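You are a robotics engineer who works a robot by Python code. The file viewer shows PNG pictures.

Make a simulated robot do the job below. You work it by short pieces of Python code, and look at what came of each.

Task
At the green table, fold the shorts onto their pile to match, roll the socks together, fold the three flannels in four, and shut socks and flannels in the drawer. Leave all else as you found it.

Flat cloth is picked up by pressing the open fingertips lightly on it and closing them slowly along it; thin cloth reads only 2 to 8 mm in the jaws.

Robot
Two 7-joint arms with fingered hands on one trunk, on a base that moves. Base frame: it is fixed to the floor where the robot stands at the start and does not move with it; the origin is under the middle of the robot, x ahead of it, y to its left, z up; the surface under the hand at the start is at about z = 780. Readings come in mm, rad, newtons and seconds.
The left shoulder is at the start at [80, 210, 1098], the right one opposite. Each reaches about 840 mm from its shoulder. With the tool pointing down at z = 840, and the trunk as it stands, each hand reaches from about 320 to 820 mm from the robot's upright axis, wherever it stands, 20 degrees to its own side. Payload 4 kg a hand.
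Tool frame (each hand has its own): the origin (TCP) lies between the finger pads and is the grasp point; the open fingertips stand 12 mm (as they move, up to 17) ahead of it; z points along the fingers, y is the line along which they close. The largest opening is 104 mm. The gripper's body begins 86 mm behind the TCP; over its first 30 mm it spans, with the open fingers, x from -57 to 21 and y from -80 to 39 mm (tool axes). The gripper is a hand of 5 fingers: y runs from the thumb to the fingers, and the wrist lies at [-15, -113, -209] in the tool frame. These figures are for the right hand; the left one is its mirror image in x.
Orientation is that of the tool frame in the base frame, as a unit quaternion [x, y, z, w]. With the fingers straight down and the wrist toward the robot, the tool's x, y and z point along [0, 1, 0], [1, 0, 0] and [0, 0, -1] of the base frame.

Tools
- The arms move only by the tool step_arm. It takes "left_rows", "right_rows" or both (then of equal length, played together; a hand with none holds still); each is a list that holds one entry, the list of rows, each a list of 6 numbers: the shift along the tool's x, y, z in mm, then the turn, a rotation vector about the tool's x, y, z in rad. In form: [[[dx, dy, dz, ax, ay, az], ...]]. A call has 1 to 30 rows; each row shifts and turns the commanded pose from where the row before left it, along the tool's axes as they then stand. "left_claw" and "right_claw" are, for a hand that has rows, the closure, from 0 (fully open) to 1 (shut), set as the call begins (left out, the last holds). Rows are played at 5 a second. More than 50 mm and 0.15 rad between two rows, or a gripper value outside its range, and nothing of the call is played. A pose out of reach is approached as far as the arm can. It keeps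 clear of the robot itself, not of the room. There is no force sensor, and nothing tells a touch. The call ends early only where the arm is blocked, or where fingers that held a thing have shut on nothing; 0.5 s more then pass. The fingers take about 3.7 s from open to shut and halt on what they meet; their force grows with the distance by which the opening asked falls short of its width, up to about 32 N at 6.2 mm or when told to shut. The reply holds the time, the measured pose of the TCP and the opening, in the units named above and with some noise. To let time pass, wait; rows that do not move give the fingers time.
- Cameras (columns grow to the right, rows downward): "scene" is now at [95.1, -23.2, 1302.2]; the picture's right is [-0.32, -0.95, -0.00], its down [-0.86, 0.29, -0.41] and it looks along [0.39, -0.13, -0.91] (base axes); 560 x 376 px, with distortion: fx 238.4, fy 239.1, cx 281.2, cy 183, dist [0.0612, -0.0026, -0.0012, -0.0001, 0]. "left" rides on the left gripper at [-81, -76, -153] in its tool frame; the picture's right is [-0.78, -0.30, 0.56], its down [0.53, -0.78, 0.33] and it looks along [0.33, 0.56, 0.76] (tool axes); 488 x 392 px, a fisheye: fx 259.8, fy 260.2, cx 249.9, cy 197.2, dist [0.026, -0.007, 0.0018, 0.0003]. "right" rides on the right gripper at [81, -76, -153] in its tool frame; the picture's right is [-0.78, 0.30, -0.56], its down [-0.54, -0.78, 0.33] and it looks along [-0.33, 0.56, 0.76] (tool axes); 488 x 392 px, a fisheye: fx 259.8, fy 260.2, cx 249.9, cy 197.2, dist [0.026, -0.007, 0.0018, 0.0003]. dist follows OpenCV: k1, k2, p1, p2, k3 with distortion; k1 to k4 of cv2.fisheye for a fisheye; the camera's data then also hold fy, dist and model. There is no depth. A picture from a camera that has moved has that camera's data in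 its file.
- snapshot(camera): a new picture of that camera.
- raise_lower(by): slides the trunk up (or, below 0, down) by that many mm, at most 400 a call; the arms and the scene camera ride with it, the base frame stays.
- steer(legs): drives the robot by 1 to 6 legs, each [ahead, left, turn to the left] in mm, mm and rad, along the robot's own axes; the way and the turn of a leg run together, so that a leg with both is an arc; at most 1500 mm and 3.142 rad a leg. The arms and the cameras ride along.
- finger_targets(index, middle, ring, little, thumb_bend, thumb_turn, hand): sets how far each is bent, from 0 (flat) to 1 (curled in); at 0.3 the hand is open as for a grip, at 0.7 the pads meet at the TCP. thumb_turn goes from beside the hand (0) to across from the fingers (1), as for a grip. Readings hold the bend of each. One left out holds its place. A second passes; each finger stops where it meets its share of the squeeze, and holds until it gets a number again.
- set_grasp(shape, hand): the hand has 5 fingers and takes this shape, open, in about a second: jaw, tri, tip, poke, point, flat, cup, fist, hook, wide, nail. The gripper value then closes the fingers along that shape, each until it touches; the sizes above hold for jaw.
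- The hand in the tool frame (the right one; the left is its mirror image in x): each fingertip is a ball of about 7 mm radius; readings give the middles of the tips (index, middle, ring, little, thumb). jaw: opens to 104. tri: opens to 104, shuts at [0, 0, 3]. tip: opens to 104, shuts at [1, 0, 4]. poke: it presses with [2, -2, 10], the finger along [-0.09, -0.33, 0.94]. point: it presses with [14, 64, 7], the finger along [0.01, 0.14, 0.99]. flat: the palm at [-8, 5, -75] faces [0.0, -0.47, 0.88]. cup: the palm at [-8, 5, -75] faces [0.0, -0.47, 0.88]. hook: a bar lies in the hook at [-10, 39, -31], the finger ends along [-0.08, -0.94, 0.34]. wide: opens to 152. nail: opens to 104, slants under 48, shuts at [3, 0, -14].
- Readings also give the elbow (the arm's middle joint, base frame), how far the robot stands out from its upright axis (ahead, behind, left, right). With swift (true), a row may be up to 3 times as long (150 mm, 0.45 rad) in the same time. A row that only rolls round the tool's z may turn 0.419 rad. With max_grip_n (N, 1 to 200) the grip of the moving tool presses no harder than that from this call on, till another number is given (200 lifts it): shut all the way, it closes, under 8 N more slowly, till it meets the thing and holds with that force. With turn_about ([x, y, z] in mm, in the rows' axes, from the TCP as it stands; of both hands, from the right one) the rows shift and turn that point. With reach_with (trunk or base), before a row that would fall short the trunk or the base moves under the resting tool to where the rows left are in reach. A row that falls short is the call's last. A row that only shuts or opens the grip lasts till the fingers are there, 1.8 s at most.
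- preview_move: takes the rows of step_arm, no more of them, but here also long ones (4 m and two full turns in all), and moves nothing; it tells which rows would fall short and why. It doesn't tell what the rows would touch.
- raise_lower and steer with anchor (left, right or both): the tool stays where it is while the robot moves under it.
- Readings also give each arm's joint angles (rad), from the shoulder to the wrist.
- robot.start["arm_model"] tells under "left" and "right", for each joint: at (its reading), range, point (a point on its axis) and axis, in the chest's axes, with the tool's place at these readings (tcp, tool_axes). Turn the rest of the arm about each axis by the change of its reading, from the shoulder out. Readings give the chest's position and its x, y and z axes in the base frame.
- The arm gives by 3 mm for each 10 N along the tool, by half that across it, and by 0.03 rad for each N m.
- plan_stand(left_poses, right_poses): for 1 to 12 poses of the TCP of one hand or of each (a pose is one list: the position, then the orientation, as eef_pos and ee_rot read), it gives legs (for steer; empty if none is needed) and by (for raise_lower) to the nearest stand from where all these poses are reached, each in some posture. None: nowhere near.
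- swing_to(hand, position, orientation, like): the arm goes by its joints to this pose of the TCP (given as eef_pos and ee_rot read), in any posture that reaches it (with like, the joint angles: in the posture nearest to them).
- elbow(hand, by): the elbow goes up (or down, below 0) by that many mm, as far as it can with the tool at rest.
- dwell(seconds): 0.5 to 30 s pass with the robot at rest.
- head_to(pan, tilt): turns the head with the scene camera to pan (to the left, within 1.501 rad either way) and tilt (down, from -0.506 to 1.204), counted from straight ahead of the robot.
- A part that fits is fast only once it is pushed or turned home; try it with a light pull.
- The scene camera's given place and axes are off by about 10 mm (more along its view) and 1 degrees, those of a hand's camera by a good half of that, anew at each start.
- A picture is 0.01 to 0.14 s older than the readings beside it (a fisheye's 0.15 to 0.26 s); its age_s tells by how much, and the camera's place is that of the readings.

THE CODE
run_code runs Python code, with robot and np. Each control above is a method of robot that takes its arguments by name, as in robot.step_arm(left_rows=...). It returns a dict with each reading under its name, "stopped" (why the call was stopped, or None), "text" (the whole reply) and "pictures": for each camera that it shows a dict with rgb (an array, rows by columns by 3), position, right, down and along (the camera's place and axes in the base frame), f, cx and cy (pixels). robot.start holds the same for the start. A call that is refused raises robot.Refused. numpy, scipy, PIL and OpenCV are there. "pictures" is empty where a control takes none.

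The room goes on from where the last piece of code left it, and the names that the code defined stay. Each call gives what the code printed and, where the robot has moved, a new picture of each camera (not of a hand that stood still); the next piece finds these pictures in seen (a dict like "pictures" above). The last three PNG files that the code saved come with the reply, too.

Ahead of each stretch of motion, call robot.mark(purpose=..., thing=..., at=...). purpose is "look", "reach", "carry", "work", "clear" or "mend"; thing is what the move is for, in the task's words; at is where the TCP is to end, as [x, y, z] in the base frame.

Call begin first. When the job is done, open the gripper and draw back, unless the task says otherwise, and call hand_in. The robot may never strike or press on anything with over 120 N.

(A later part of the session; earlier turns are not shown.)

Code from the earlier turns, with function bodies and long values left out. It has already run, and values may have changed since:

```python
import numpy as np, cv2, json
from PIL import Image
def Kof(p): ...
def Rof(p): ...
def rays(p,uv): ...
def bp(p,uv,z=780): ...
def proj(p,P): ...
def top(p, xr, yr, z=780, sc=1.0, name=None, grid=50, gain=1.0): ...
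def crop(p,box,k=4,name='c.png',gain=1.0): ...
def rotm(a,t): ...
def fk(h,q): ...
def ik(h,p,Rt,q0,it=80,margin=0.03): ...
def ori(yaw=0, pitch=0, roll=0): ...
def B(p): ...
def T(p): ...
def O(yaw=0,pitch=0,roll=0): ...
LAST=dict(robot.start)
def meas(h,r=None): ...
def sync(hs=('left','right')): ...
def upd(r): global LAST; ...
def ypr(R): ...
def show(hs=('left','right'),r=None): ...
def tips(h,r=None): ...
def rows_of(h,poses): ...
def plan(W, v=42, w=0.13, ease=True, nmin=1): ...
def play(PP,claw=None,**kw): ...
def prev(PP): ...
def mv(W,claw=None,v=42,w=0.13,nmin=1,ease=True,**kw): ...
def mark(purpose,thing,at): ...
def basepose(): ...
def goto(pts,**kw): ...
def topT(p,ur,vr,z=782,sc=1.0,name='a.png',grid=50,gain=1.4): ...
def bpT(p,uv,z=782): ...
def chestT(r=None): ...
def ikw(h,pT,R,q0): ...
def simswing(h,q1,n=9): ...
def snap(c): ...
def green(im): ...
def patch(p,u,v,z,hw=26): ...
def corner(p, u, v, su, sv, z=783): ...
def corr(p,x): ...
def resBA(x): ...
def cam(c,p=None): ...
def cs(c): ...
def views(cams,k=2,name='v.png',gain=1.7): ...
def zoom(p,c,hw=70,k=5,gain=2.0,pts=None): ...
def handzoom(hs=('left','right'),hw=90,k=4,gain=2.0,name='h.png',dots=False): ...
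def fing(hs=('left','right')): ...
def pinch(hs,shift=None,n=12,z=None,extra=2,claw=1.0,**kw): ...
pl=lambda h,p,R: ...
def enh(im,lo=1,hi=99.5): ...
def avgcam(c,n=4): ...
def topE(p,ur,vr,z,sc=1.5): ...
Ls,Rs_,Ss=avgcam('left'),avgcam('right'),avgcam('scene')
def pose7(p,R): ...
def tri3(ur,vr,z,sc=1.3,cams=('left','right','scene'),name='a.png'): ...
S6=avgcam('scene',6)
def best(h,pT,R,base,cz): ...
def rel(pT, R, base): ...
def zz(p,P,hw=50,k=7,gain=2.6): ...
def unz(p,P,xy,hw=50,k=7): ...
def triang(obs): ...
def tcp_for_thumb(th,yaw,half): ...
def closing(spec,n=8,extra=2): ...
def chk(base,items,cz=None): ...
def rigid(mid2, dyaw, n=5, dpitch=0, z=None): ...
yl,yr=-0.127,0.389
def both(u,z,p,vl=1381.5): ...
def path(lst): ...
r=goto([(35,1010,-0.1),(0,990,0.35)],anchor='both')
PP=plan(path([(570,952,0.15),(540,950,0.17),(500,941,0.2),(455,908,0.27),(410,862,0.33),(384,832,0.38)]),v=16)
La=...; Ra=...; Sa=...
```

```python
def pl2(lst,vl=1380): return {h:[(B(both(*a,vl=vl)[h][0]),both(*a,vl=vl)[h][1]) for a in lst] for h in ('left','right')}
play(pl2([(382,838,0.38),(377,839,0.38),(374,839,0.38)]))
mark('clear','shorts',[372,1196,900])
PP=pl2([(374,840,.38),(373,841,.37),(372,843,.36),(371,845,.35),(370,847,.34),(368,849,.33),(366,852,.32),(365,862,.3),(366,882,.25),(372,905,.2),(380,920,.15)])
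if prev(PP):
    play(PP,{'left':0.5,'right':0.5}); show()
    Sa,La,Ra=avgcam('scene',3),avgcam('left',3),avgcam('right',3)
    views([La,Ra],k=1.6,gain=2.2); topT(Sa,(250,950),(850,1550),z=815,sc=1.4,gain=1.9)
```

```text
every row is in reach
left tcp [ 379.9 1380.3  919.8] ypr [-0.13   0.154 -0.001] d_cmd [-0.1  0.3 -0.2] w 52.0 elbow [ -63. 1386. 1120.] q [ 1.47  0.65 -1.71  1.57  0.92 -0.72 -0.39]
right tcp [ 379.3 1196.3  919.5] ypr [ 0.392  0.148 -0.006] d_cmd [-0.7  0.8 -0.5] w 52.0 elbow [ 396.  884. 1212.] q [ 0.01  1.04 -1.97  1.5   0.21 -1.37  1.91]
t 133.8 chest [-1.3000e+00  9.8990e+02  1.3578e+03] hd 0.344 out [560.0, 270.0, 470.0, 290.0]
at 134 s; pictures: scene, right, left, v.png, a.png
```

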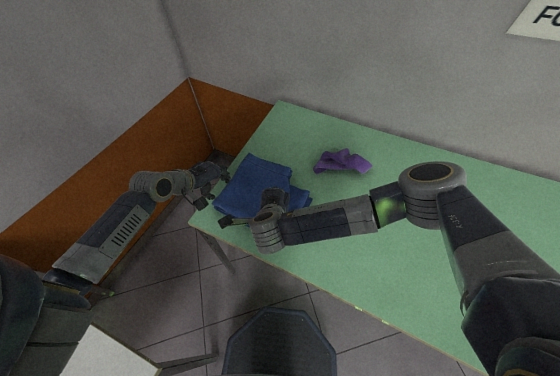

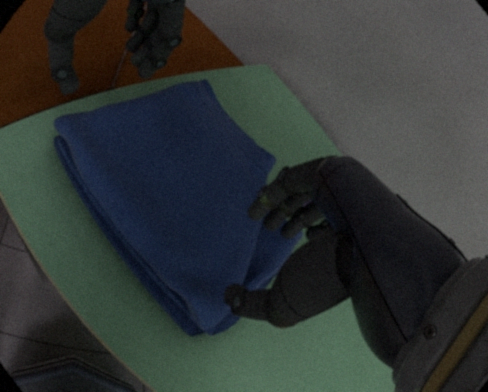

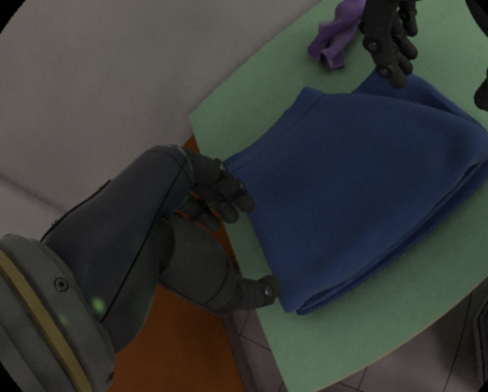

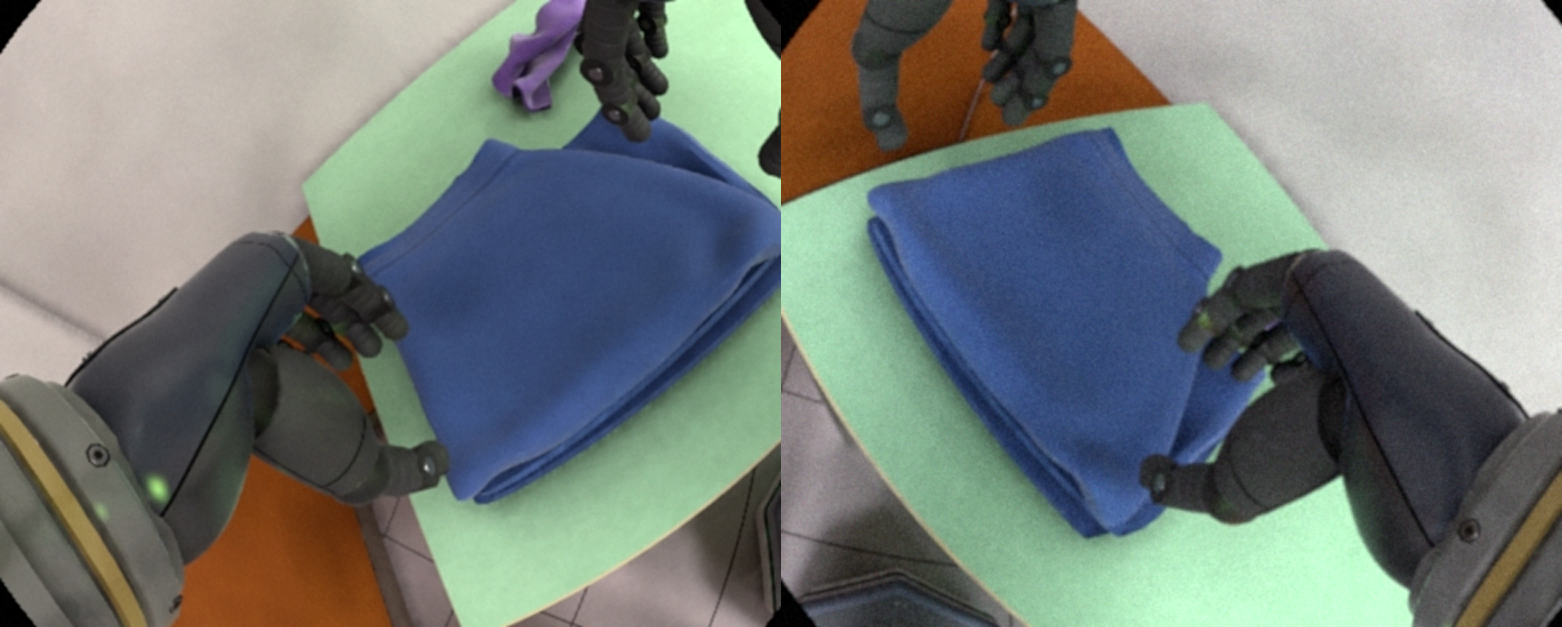

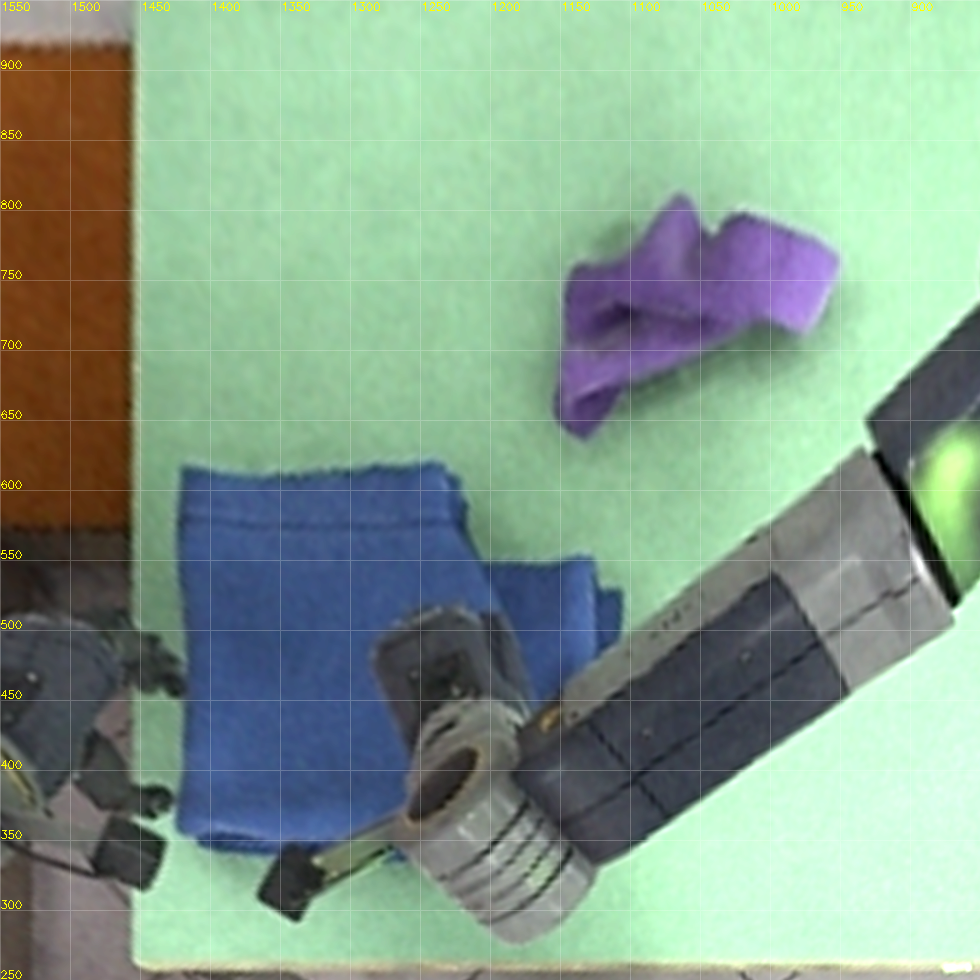

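```python
Sa,La=avgcam('scene',8),avgcam('left',8)
PC=[730,1060,800]
Image.fromarray(np.vstack([np.hstack([zz(Sa,PC,36,10,2.2),zz(La,PC,45,8,2.6)]),np.hstack([zz(S6,PC,45,8,2.2),zz(Ls,PC,60,6,2.4)])])).save('a.png')
```

```text
at 134 s; pictures: a.png
```

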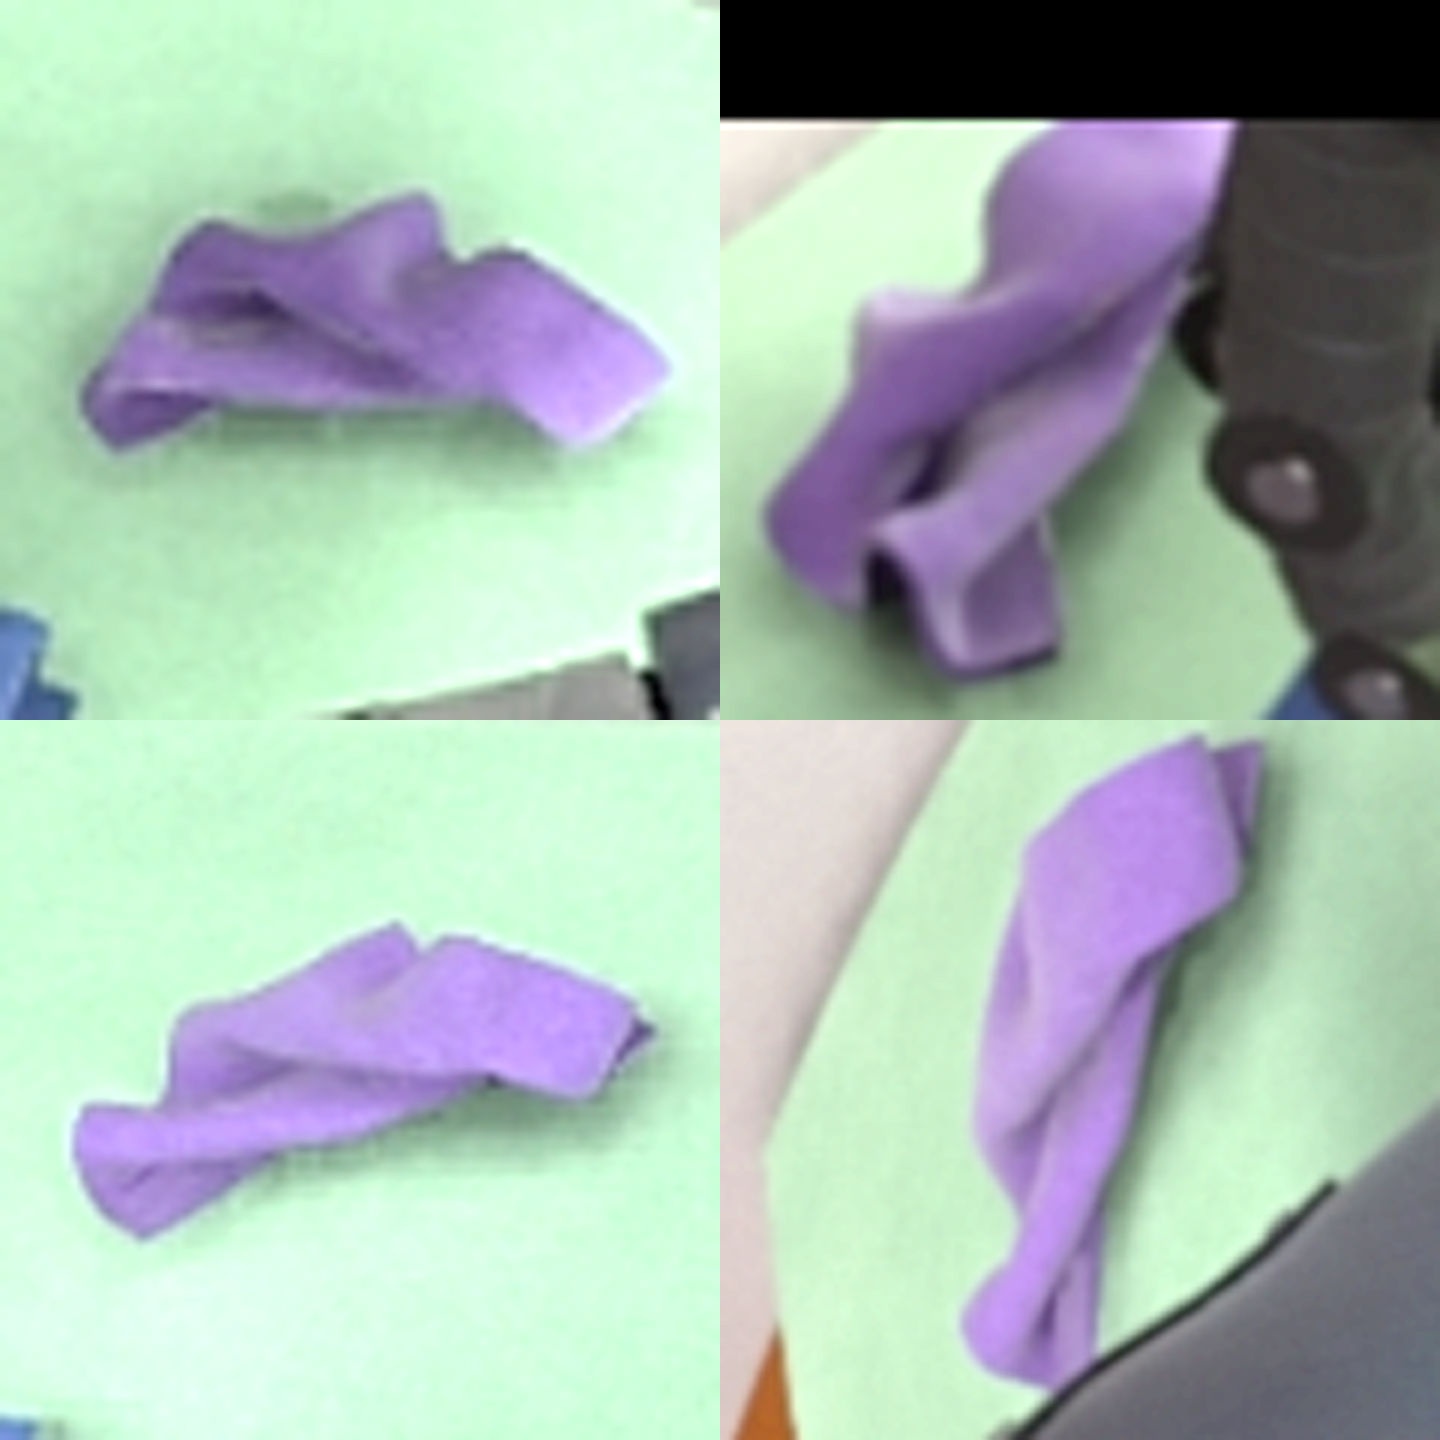

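```python
bs=(85,1005,0.0)
pL,RL=rel([625,1165,1040],O(-0.3),bs); pR,RR=rel([735,925,1040],O(0.5),bs); print(pL,pR)
PP=plan({'left':[(pL,RL)],'right':[(pR,RR)]})
if prev(PP):
    mark('reach','purple flannel',[735,925,880])
    play(PP,{'left':0.55,'right':0.55})
    r=goto([bs]); show()
    if not r['stopped']:
        upd(robot.raise_lower(by=-160)); sync(); show()
        Sa,La,Ra=avgcam('scene',6),avgcam('left',6),avgcam('right',6)
        Image.fromarray(np.hstack([zz(La,PC,90,4,2.3),zz(Ra,PC,90,4,2.6)])).save('a.png')
        Image.fromarray(zz(Sa,PC,50,9,2.2)).save('b.png')
```

```text
[ 453.10630297 1322.7095358  1040.        ] [ 637.62627002 1133.89115279 1040.        ]
every row is in reach
left tcp [ 625.1 1165.6 1040.2] ypr [-0.296 -0.     0.   ] d_cmd [0. 0. 0.] w 45.5 elbow [ 295. 1394. 1157.] q [ 0.84  0.86 -1.3   1.68  0.65 -1.23  0.34]
right tcp [ 735.4  926.7 1039.1] ypr [ 0.505 -0.001  0.002] d_cmd [0. 0. 0.] w 46.3 elbow [ 433.  663. 1348.] q [ 0.39  1.52 -1.91  1.09  1.49 -0.62  0.3 ]
t 138.3 chest [  86.6 1003.5 1356.9] hd 0.003 out [720.0, 270.0, 470.0, 420.0]
left tcp [ 624.2 1165.9  881.3] ypr [-0.296 -0.     0.   ] d_cmd [0. 0. 0.] w 45.5 elbow [ 296. 1394.  998.] q [ 0.84  0.86 -1.3   1.68  0.65 -1.23  0.34]
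right tcp [734.8 927.1 880. ] ypr [ 0.503 -0.001  0.002] d_cmd [0. 0. 0.] w 46.3 elbow [ 433.  663. 1188.] q [ 0.39  1.52 -1.91  1.08  1.49 -0.62  0.3 ]
t 140.8 chest [  85.2 1003.7 1197.3] hd 0.003 out [720.0, 270.0, 470.0, 420.0]
at 141 s; pictures: scene, right, left, a.png, b.png
```

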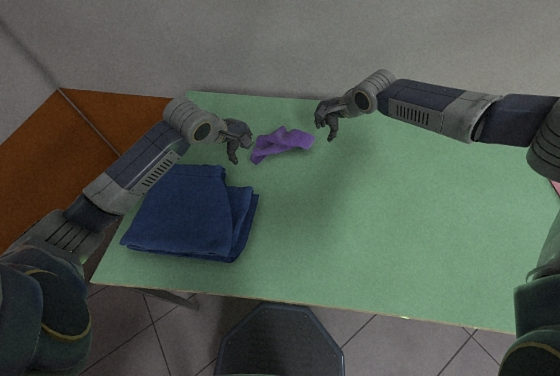

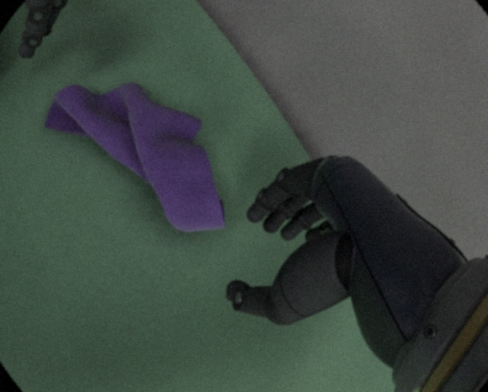

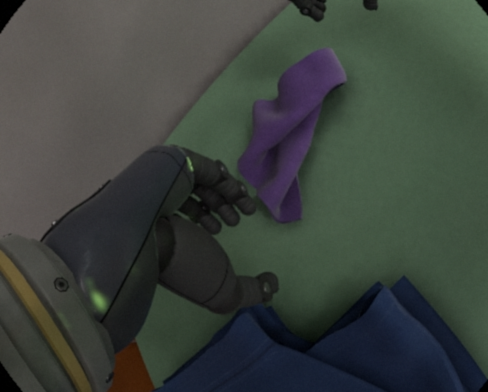

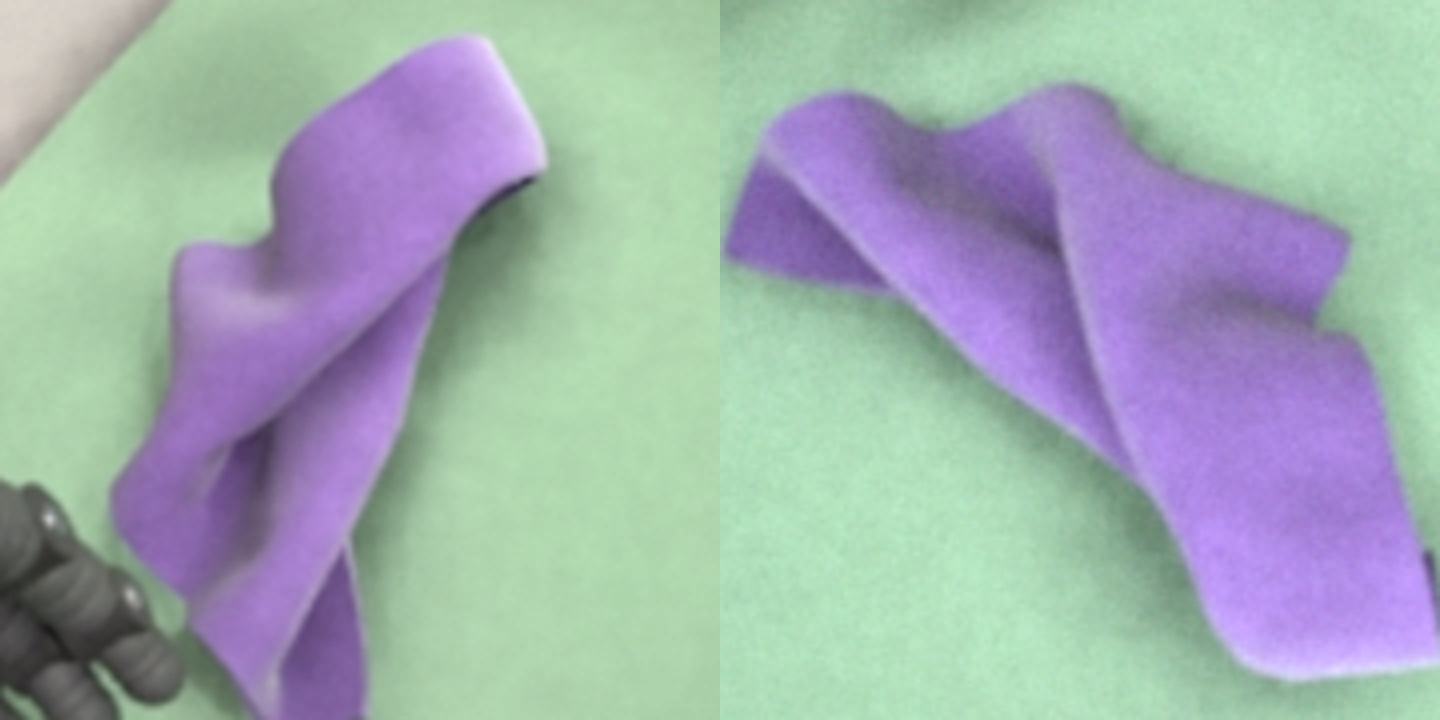

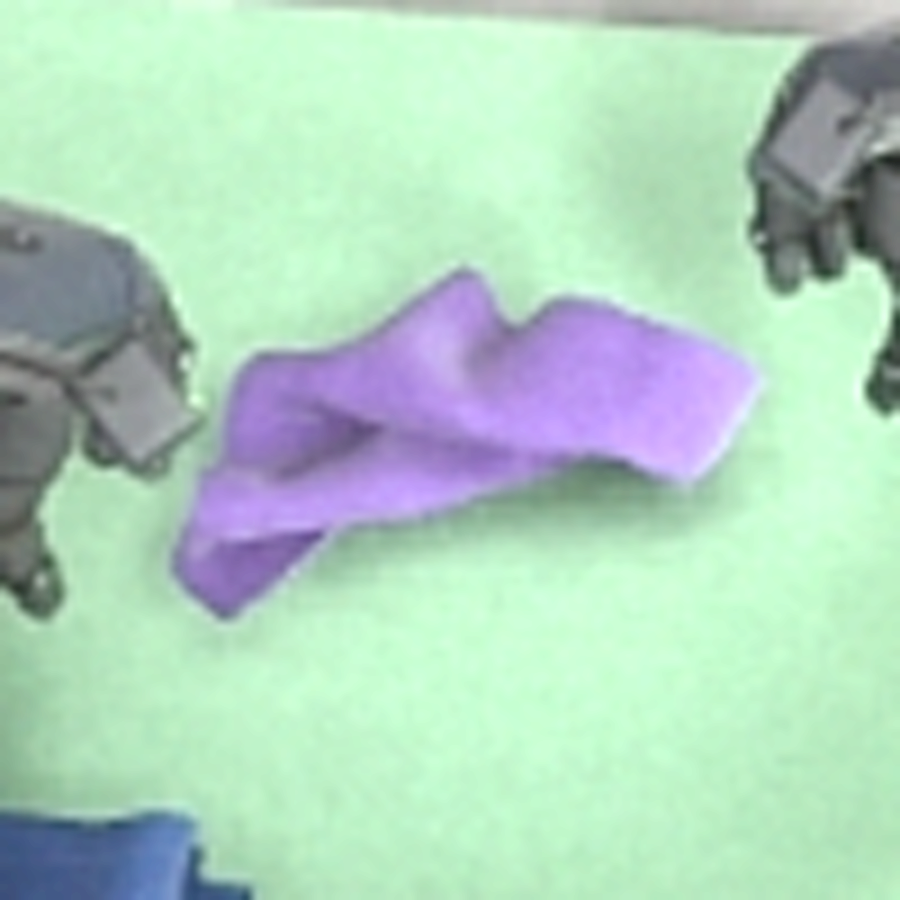

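```python
Image.fromarray(np.hstack([zoom(La,(272,185),50,7,2.4),zoom(Ra,(195,175),70,5,2.7)])).save('a.png')
print('A',triang([(La,(301,218)),(Ra,(45,126)),(Sa,unz(Sa,PC,(228,618),50,9))]))
print('fold tip far',triang([(La,(329,49)),(Ra,(223,227)),(Sa,unz(Sa,PC,(762,378),50,9))]))
print('fold tip near',triang([(La,(346,82)),(Ra,(178,229)),(Sa,unz(Sa,PC,(688,485),50,9))]))
print('bump',triang([(La,(256,102)),(Ra,(201,122)),(Sa,unz(Sa,PC,(465,268),50,9))]))
print('C',triang([(Ls,unz(Ls,PC,(1260-720,745-720),60,6)),(S6,unz(S6,PC,(655,1028-720),45,8))]))
print('Aedge',bpT(La,[(280,222),(298,175)],783),bpT(Ra,[(85,133),(56,100)],783))
```

```text
A (array([ 659.4, 1135.7,  783. ]), [0.6, 0.4, 0.3])
fold tip far (array([763.8, 949.5, 818.7]), [1.9, 1.7, 0.2])
fold tip near (array([732.4, 971.7, 791.3]), [0.4, 0.9, 0.4])
bump (array([ 817.2, 1063.3,  809. ]), [1.5, 0.7, 0.7])
C (array([795.4, 963.6, 773.3]), [0.4, 0.2])
Aedge [[ 676.00979504 1155.10937046  783.        ]
 [ 700.46261961 1102.1355563   783.        ]] [[ 697.06909445 1109.21028757  783.        ]
 [ 680.77308992 1163.73335315  783.        ]]
at 141 s; pictures: a.png
```

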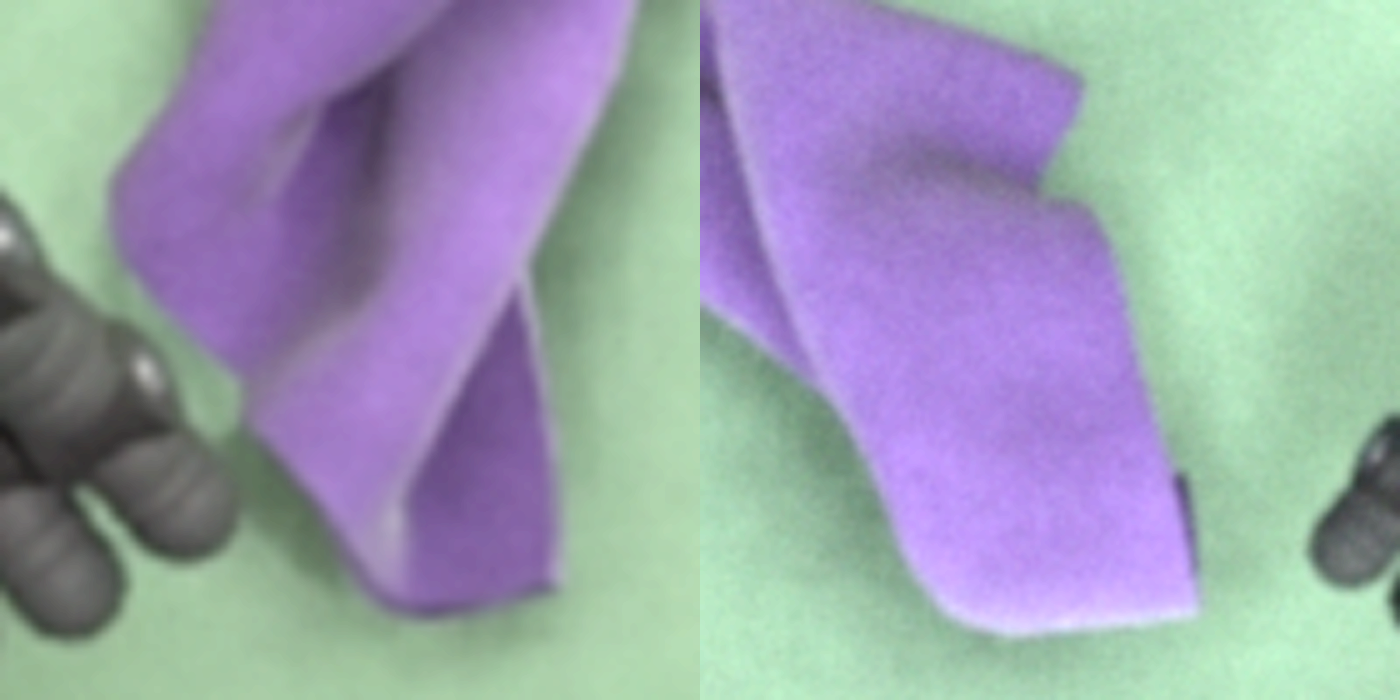

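```python
rows=[np.hstack([topT(p,(630,780),(1060,1200),z=z,sc=3,name=None,grid=25,gain=2.3) for p in (La,Ra,Sa)]) for z in (783,800,812)]
Image.fromarray(np.vstack(rows)).save('a.png')
print([np.round(T(p['position'])) for p in (La,Ra,Sa)])
```

```text
[array([ 528., 1112., 1033.]), array([ 629.,  965., 1035.]), array([ 195., 1005., 1409.])]
at 141 s; pictures: a.png
```

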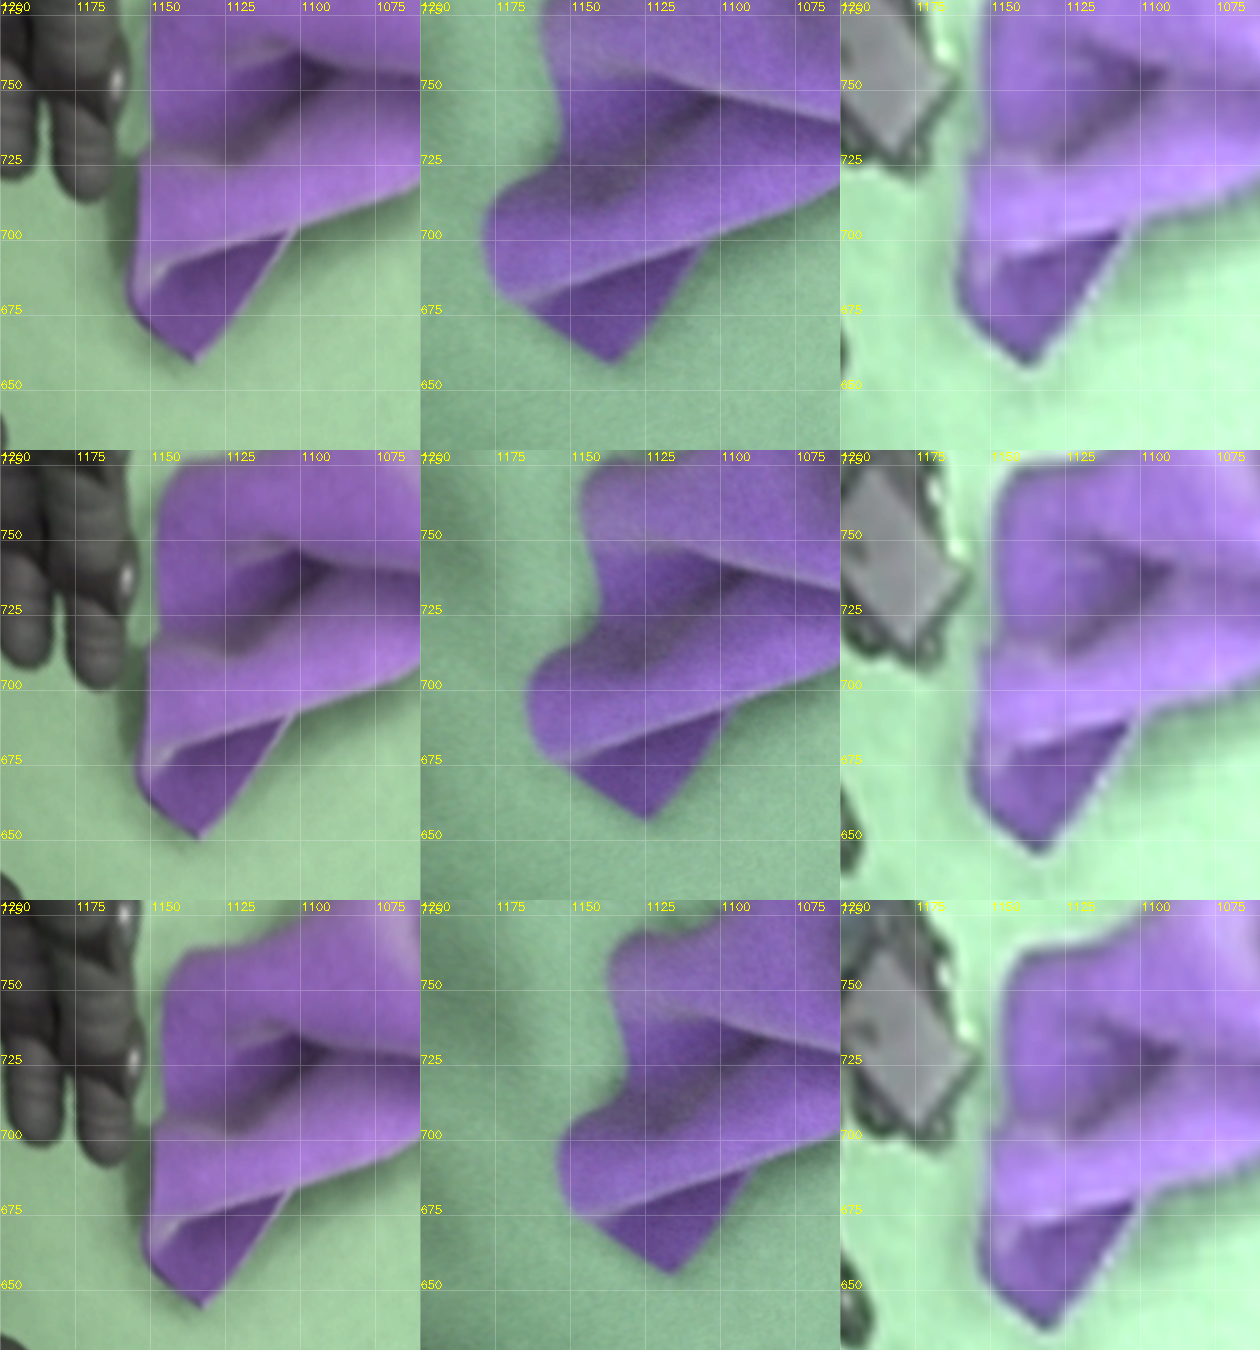

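```python
mark('reach','purple flannel',[679,1134,792])
r=upd(robot.set_grasp(shape='tip',hand='left')); print(r['left_fingertips'],r['left_gripper_width'])
PP=plan({'left':[([645,1145,850],O(-0.15)),([652,1137,815],O(-0.1))]},v=20,nmin=14)
play(PP,{'left':0.77}); show(['left']); print(LAST['left_fingertips']); print(np.round(tips('left')))
handzoom(['left'],gain=2.3,dots=True)
```

```text
[[-0.1, 56.3, 2.7], [9.0, -4.3, -46.3], [24.6, -7.0, -51.9], [37.0, -9.3, -56.8], [-0.4, -59.1, 0.7]] 94.9
left tcp [ 651.9 1137.1  814.4] ypr [-0.105 -0.003 -0.   ] d_cmd [-0.1  0.1 -0.6] w 23.1 elbow [ 309. 1354.  976.] q [ 0.66  0.76 -1.3   1.48  0.38 -1.13  0.6 ]
t 145.2 chest [  85.5 1003.6 1197.3] hd 0.003 out [720.0, 270.0, 430.0, 420.0]
[[-0.3, 18.6, 4.2], [9.2, -3.9, -46.6], [24.4, -6.7, -55.2], [36.1, -8.2, -62.1], [0.6, -20.0, 3.4]]
[[ 670. 1135.  810.]
 [ 649. 1147.  861.]
 [ 648. 1162.  870.]
 [ 648. 1174.  877.]
 [ 632. 1140.  811.]]
at 145 s; pictures: scene, left, h.png
```

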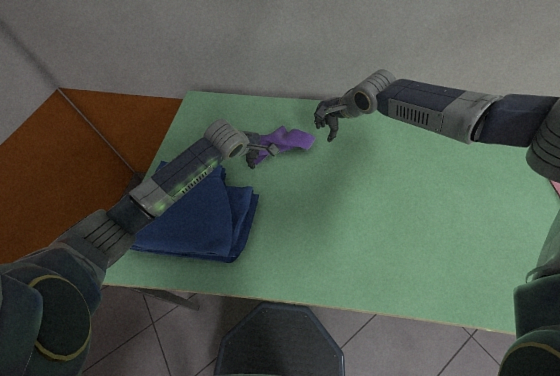

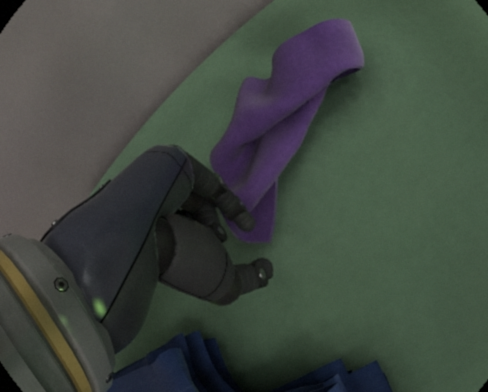

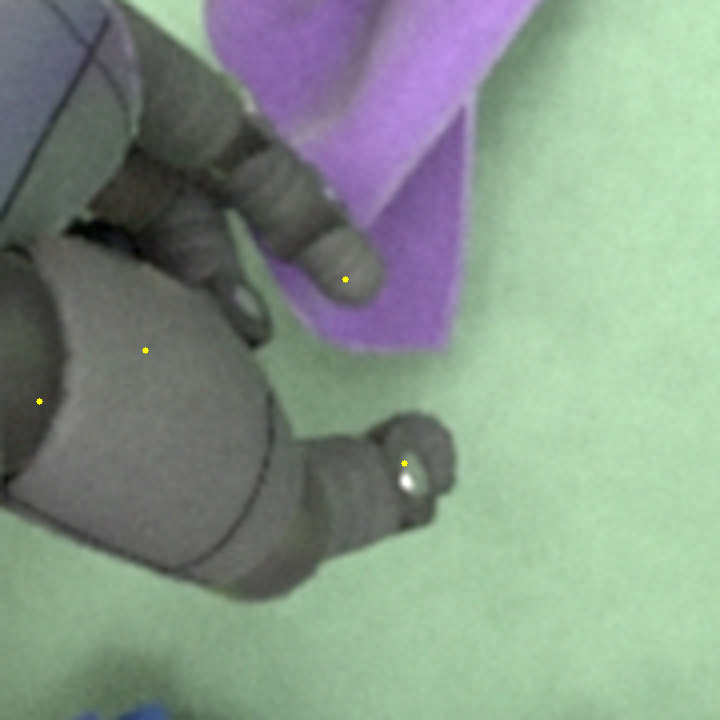

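```python
Rp=O(-0.1,-0.01)
play({'left':[(B(p),Rp) for p in [[653,1137,806],[655,1137,799],[661,1136,797.5],[669,1135,797.5],[676,1134.5,797.5],[680,1134,796],[680,1134,791]]]}); show(['left']); fing(['left'])
a=cam('left'); a=zoom(a,proj(a,meas('left')[0])[0],90,4,2.3)
mark('work','purple flannel',[670,1135,792])
pinch(['left'],-10,n=5,extra=2); show(['left']); fing(['left'])
b=cam('left'); Image.fromarray(np.hstack([a,zoom(b,proj(b,meas('left')[0])[0],90,4,2.3)])).save('h.png')
```

```text
left tcp [ 681.  1133.5  793.7] ypr [-0.1   -0.008 -0.004] d_cmd [ 1.  -0.5  2.7] w 23.4 elbow [ 330. 1343.  985.] q [ 0.56  0.8  -1.27  1.3   0.42 -1.04  0.6 ]
t 146.7 chest [  85.1 1003.4 1197.2] hd 0.003 out [720.0, 270.0, 420.0, 420.0]
left bend [0.61, 0.93, 0.95, 0.96, 0.61, 1.0] tips(tool) [[0.2, 17.8, 3.8], [9.2, -3.9, -46.6], [0.6, -20.0, 3.4]] tipz [789.8 840.3 848.9 790.5]
left tcp [ 671.3 1133.8  793.5] ypr [-0.1   -0.005 -0.006] d_cmd [ 1.3 -1.2  2.5] w 0.0 elbow [ 322. 1345.  979.] q [ 0.59  0.78 -1.28  1.34  0.4  -1.05  0.6 ]
t 148.6 chest [  85.1 1003.3 1197.1] hd 0.003 out [720.0, 270.0, 420.0, 420.0]
left bend [0.71, 0.95, 0.97, 0.98, 0.7, 1.0] tips(tool) [[-2.3, 0.2, 2.5], [9.2, -3.3, -49.8], [5.7, 2.0, 0.3]] tipz [791.  843.3 851.2 793.2]
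at 149 s; pictures: scene, left, h.png
```

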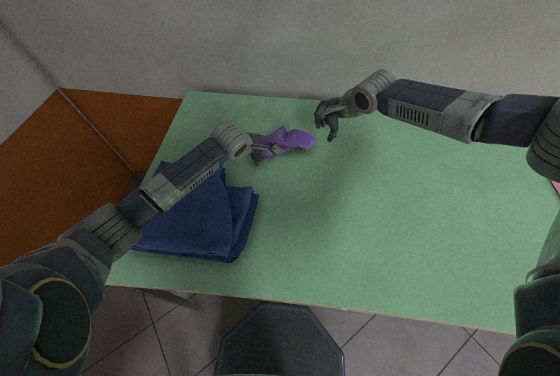

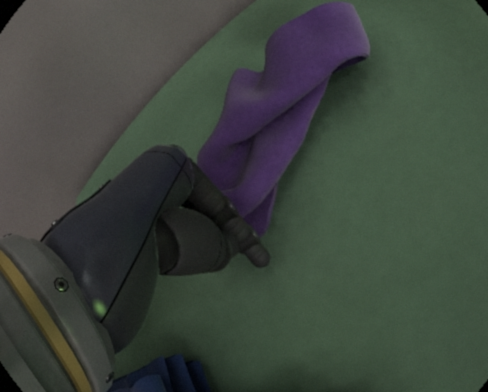

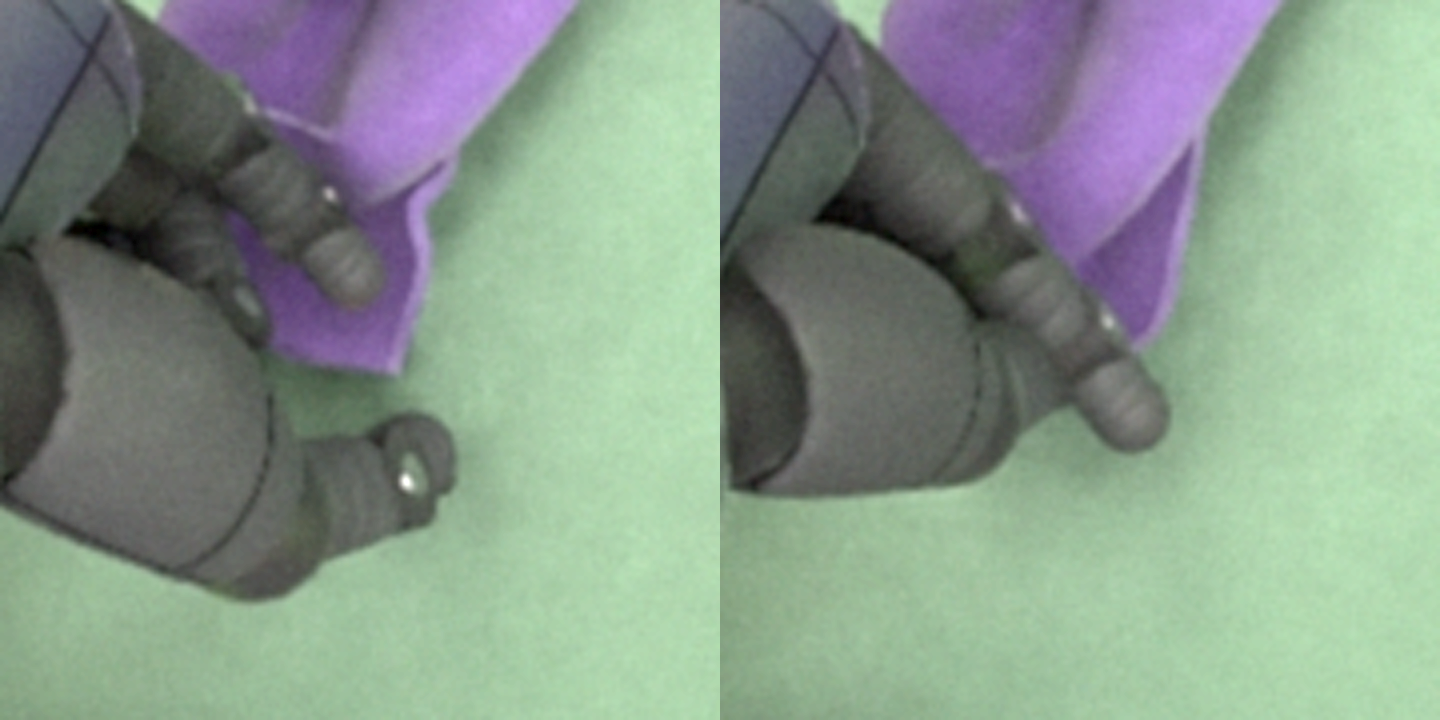

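```python
Ra=avgcam('right',6); La=avgcam('left',4)
Image.fromarray(np.hstack([zz(Ra,[680,1130,795],45,8,2.8),zz(La,[680,1130,795],45,8,2.4)])).save('a.png')
```

```text
at 156 s; pictures: a.png
```

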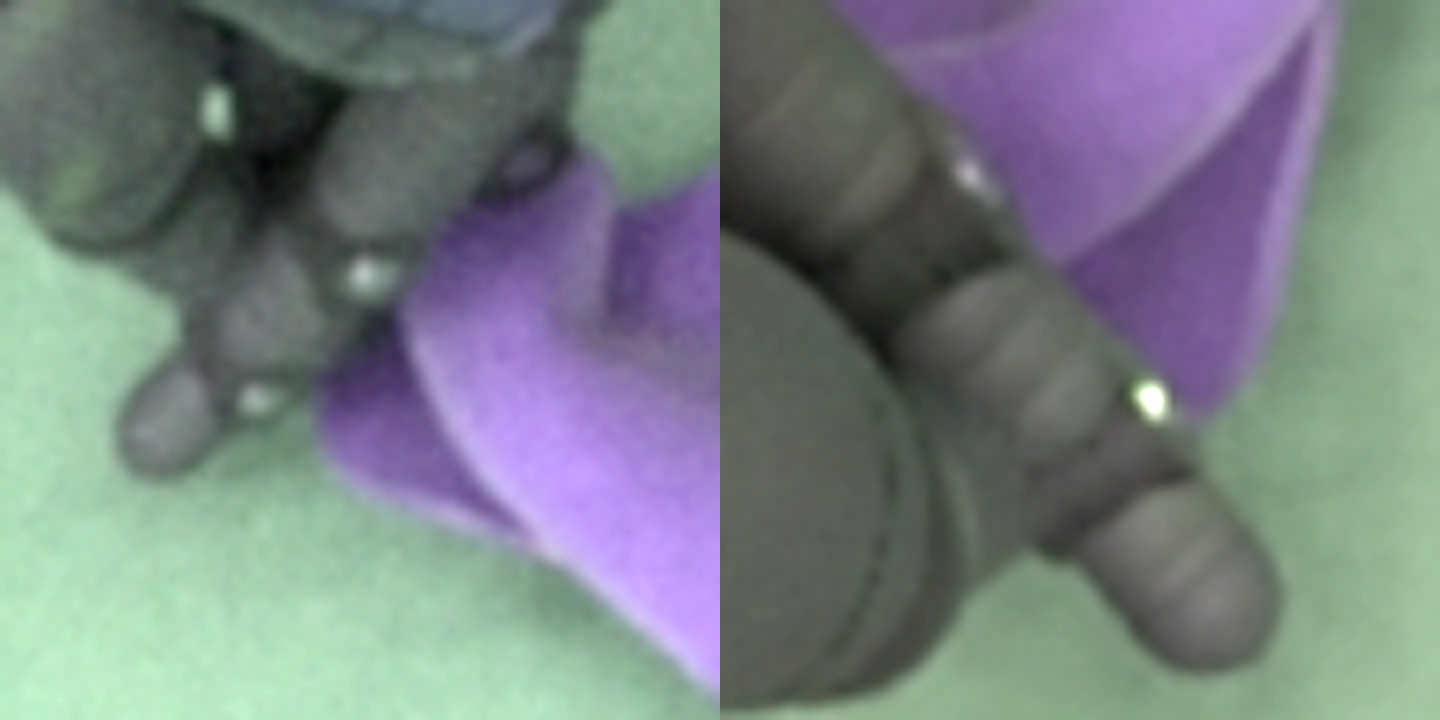

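```python
mark('mend','purple flannel',[660,1138,835])
play({'left':[(B([670,1135,z]),Rp) for z in (794,796,798,801,808,820,835)]},{'left':0.7})
r=upd(robot.set_grasp(shape='jaw',hand='left')); show(['left'])
La,Ra=avgcam('left',4),avgcam('right',4)
Image.fromarray(np.hstack([zz(Ra,[690,1130,795],45,8,2.8),zz(La,[690,1130,795],60,6,2.4)])).save('a.png')
Image.fromarray(np.hstack([topT(p,(630,780),(1060,1200),z=784,sc=3,name=None,grid=25,gain=2.3) for p in (La,Ra)])).save('b.png')
```

```text
left tcp [ 670.  1134.8  834.1] ypr [-0.1   -0.013 -0.003] d_cmd [ 0.  -0.2 -0.9] w 102.7 elbow [ 332. 1353.  992.] q [ 0.59  0.84 -1.25  1.43  0.45 -1.16  0.6 ]
t 159.4 chest [  85.7 1003.5 1196.9] hd 0.003 out [720.0, 270.0, 430.0, 420.0]
at 159 s; pictures: scene, left, a.png, b.png
```

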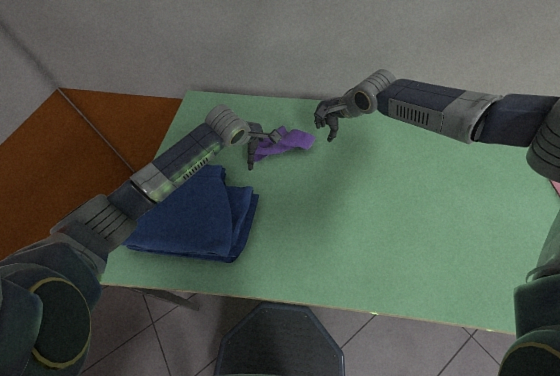

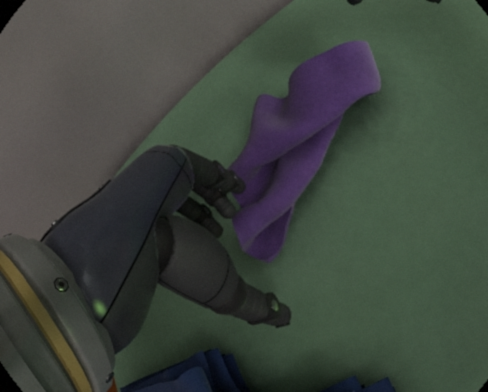

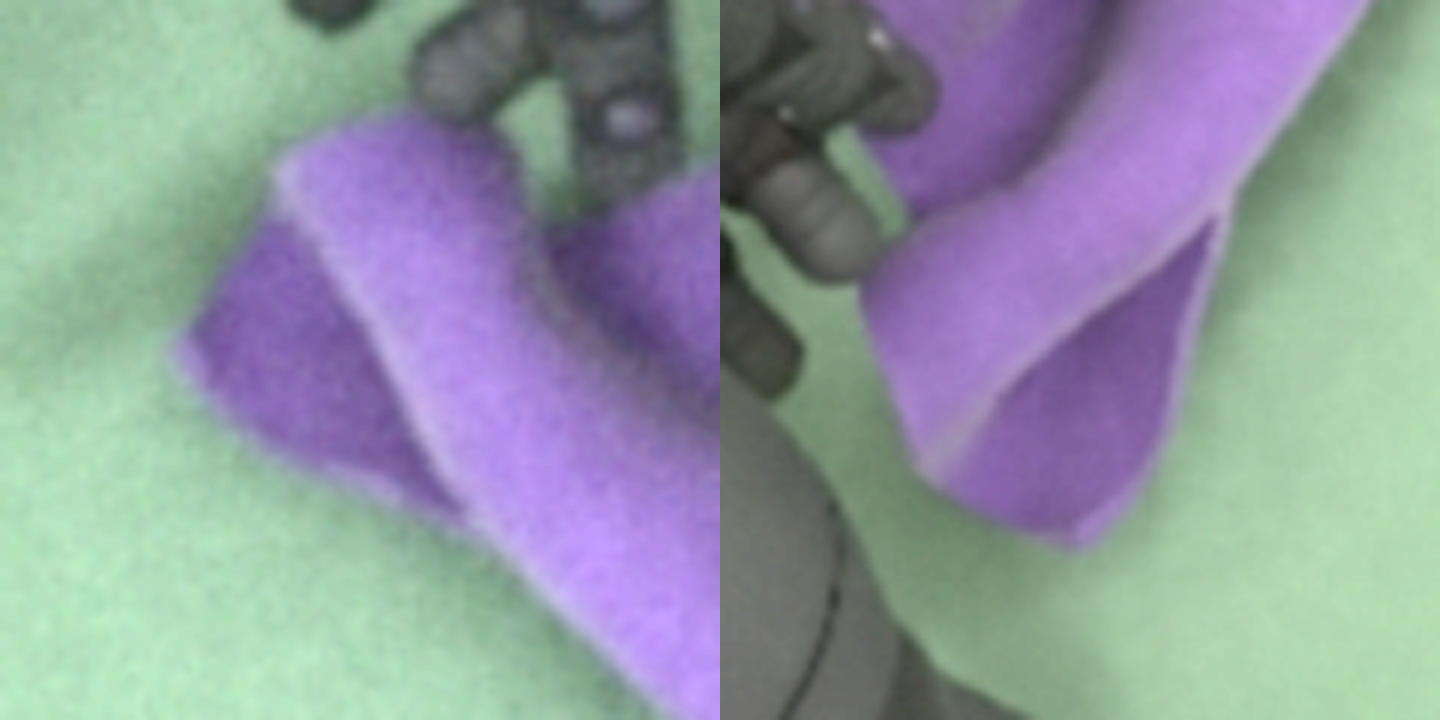

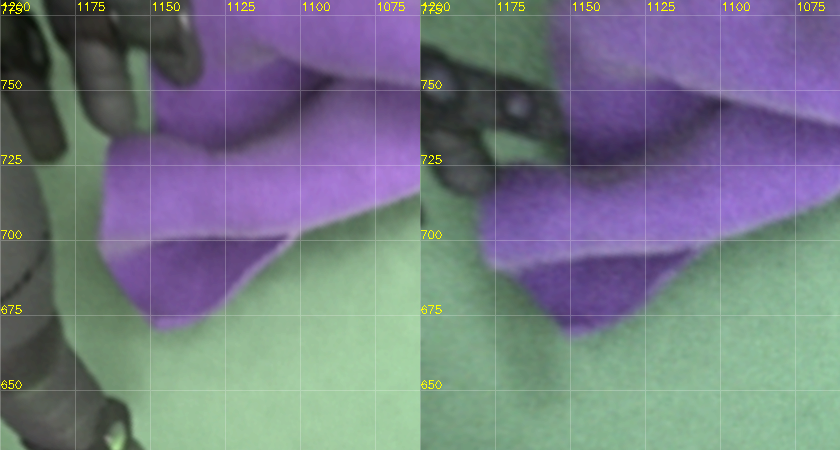

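```python
mark('mend','purple flannel',[677,1143,792])
Rp=O(0.0,0.0)
pts=[[668,1137,834]]+[[667-i*0.4,1138+i*0.3,833-i*0.5] for i in range(12)]+[[662,1142,822],[662,1143,814],[664,1143,807],[668,1143,801],[673,1143,797],[677,1143,793],[678,1143,791]]
play({'left':[(B(p),Rp) for p in pts]},{'left':0.77}); show(['left']); fing(['left'])
a=cam('left'); a=zoom(a,proj(a,meas('left')[0])[0],90,4,2.3)
Ra=avgcam('right',3); Image.fromarray(np.hstack([a,zz(Ra,[680,1140,795],45,8,2.8)])).save('h.png')
```

```text
left tcp [ 678.4 1142.5  793.9] ypr [-0.002  0.007 -0.001] d_cmd [ 0.4 -0.5  2.9] w 23.7 elbow [ 324. 1342.  981.] q [ 0.57  0.78 -1.28  1.33  0.33 -1.07  0.72]
t 163.7 chest [  84.5 1003.3 1197.4] hd 0.003 out [720.0, 270.0, 420.0, 420.0]
left bend [0.63, 0.62, 0.61, 0.61, 0.61, 1.0] tips(tool) [[-5.8, 17.9, 3.2], [10.5, 17.5, 3.0], [0.3, -20.7, 2.2]] tipz [790.8 791.  794.7 791.6]
at 164 s; pictures: scene, left, h.png
```

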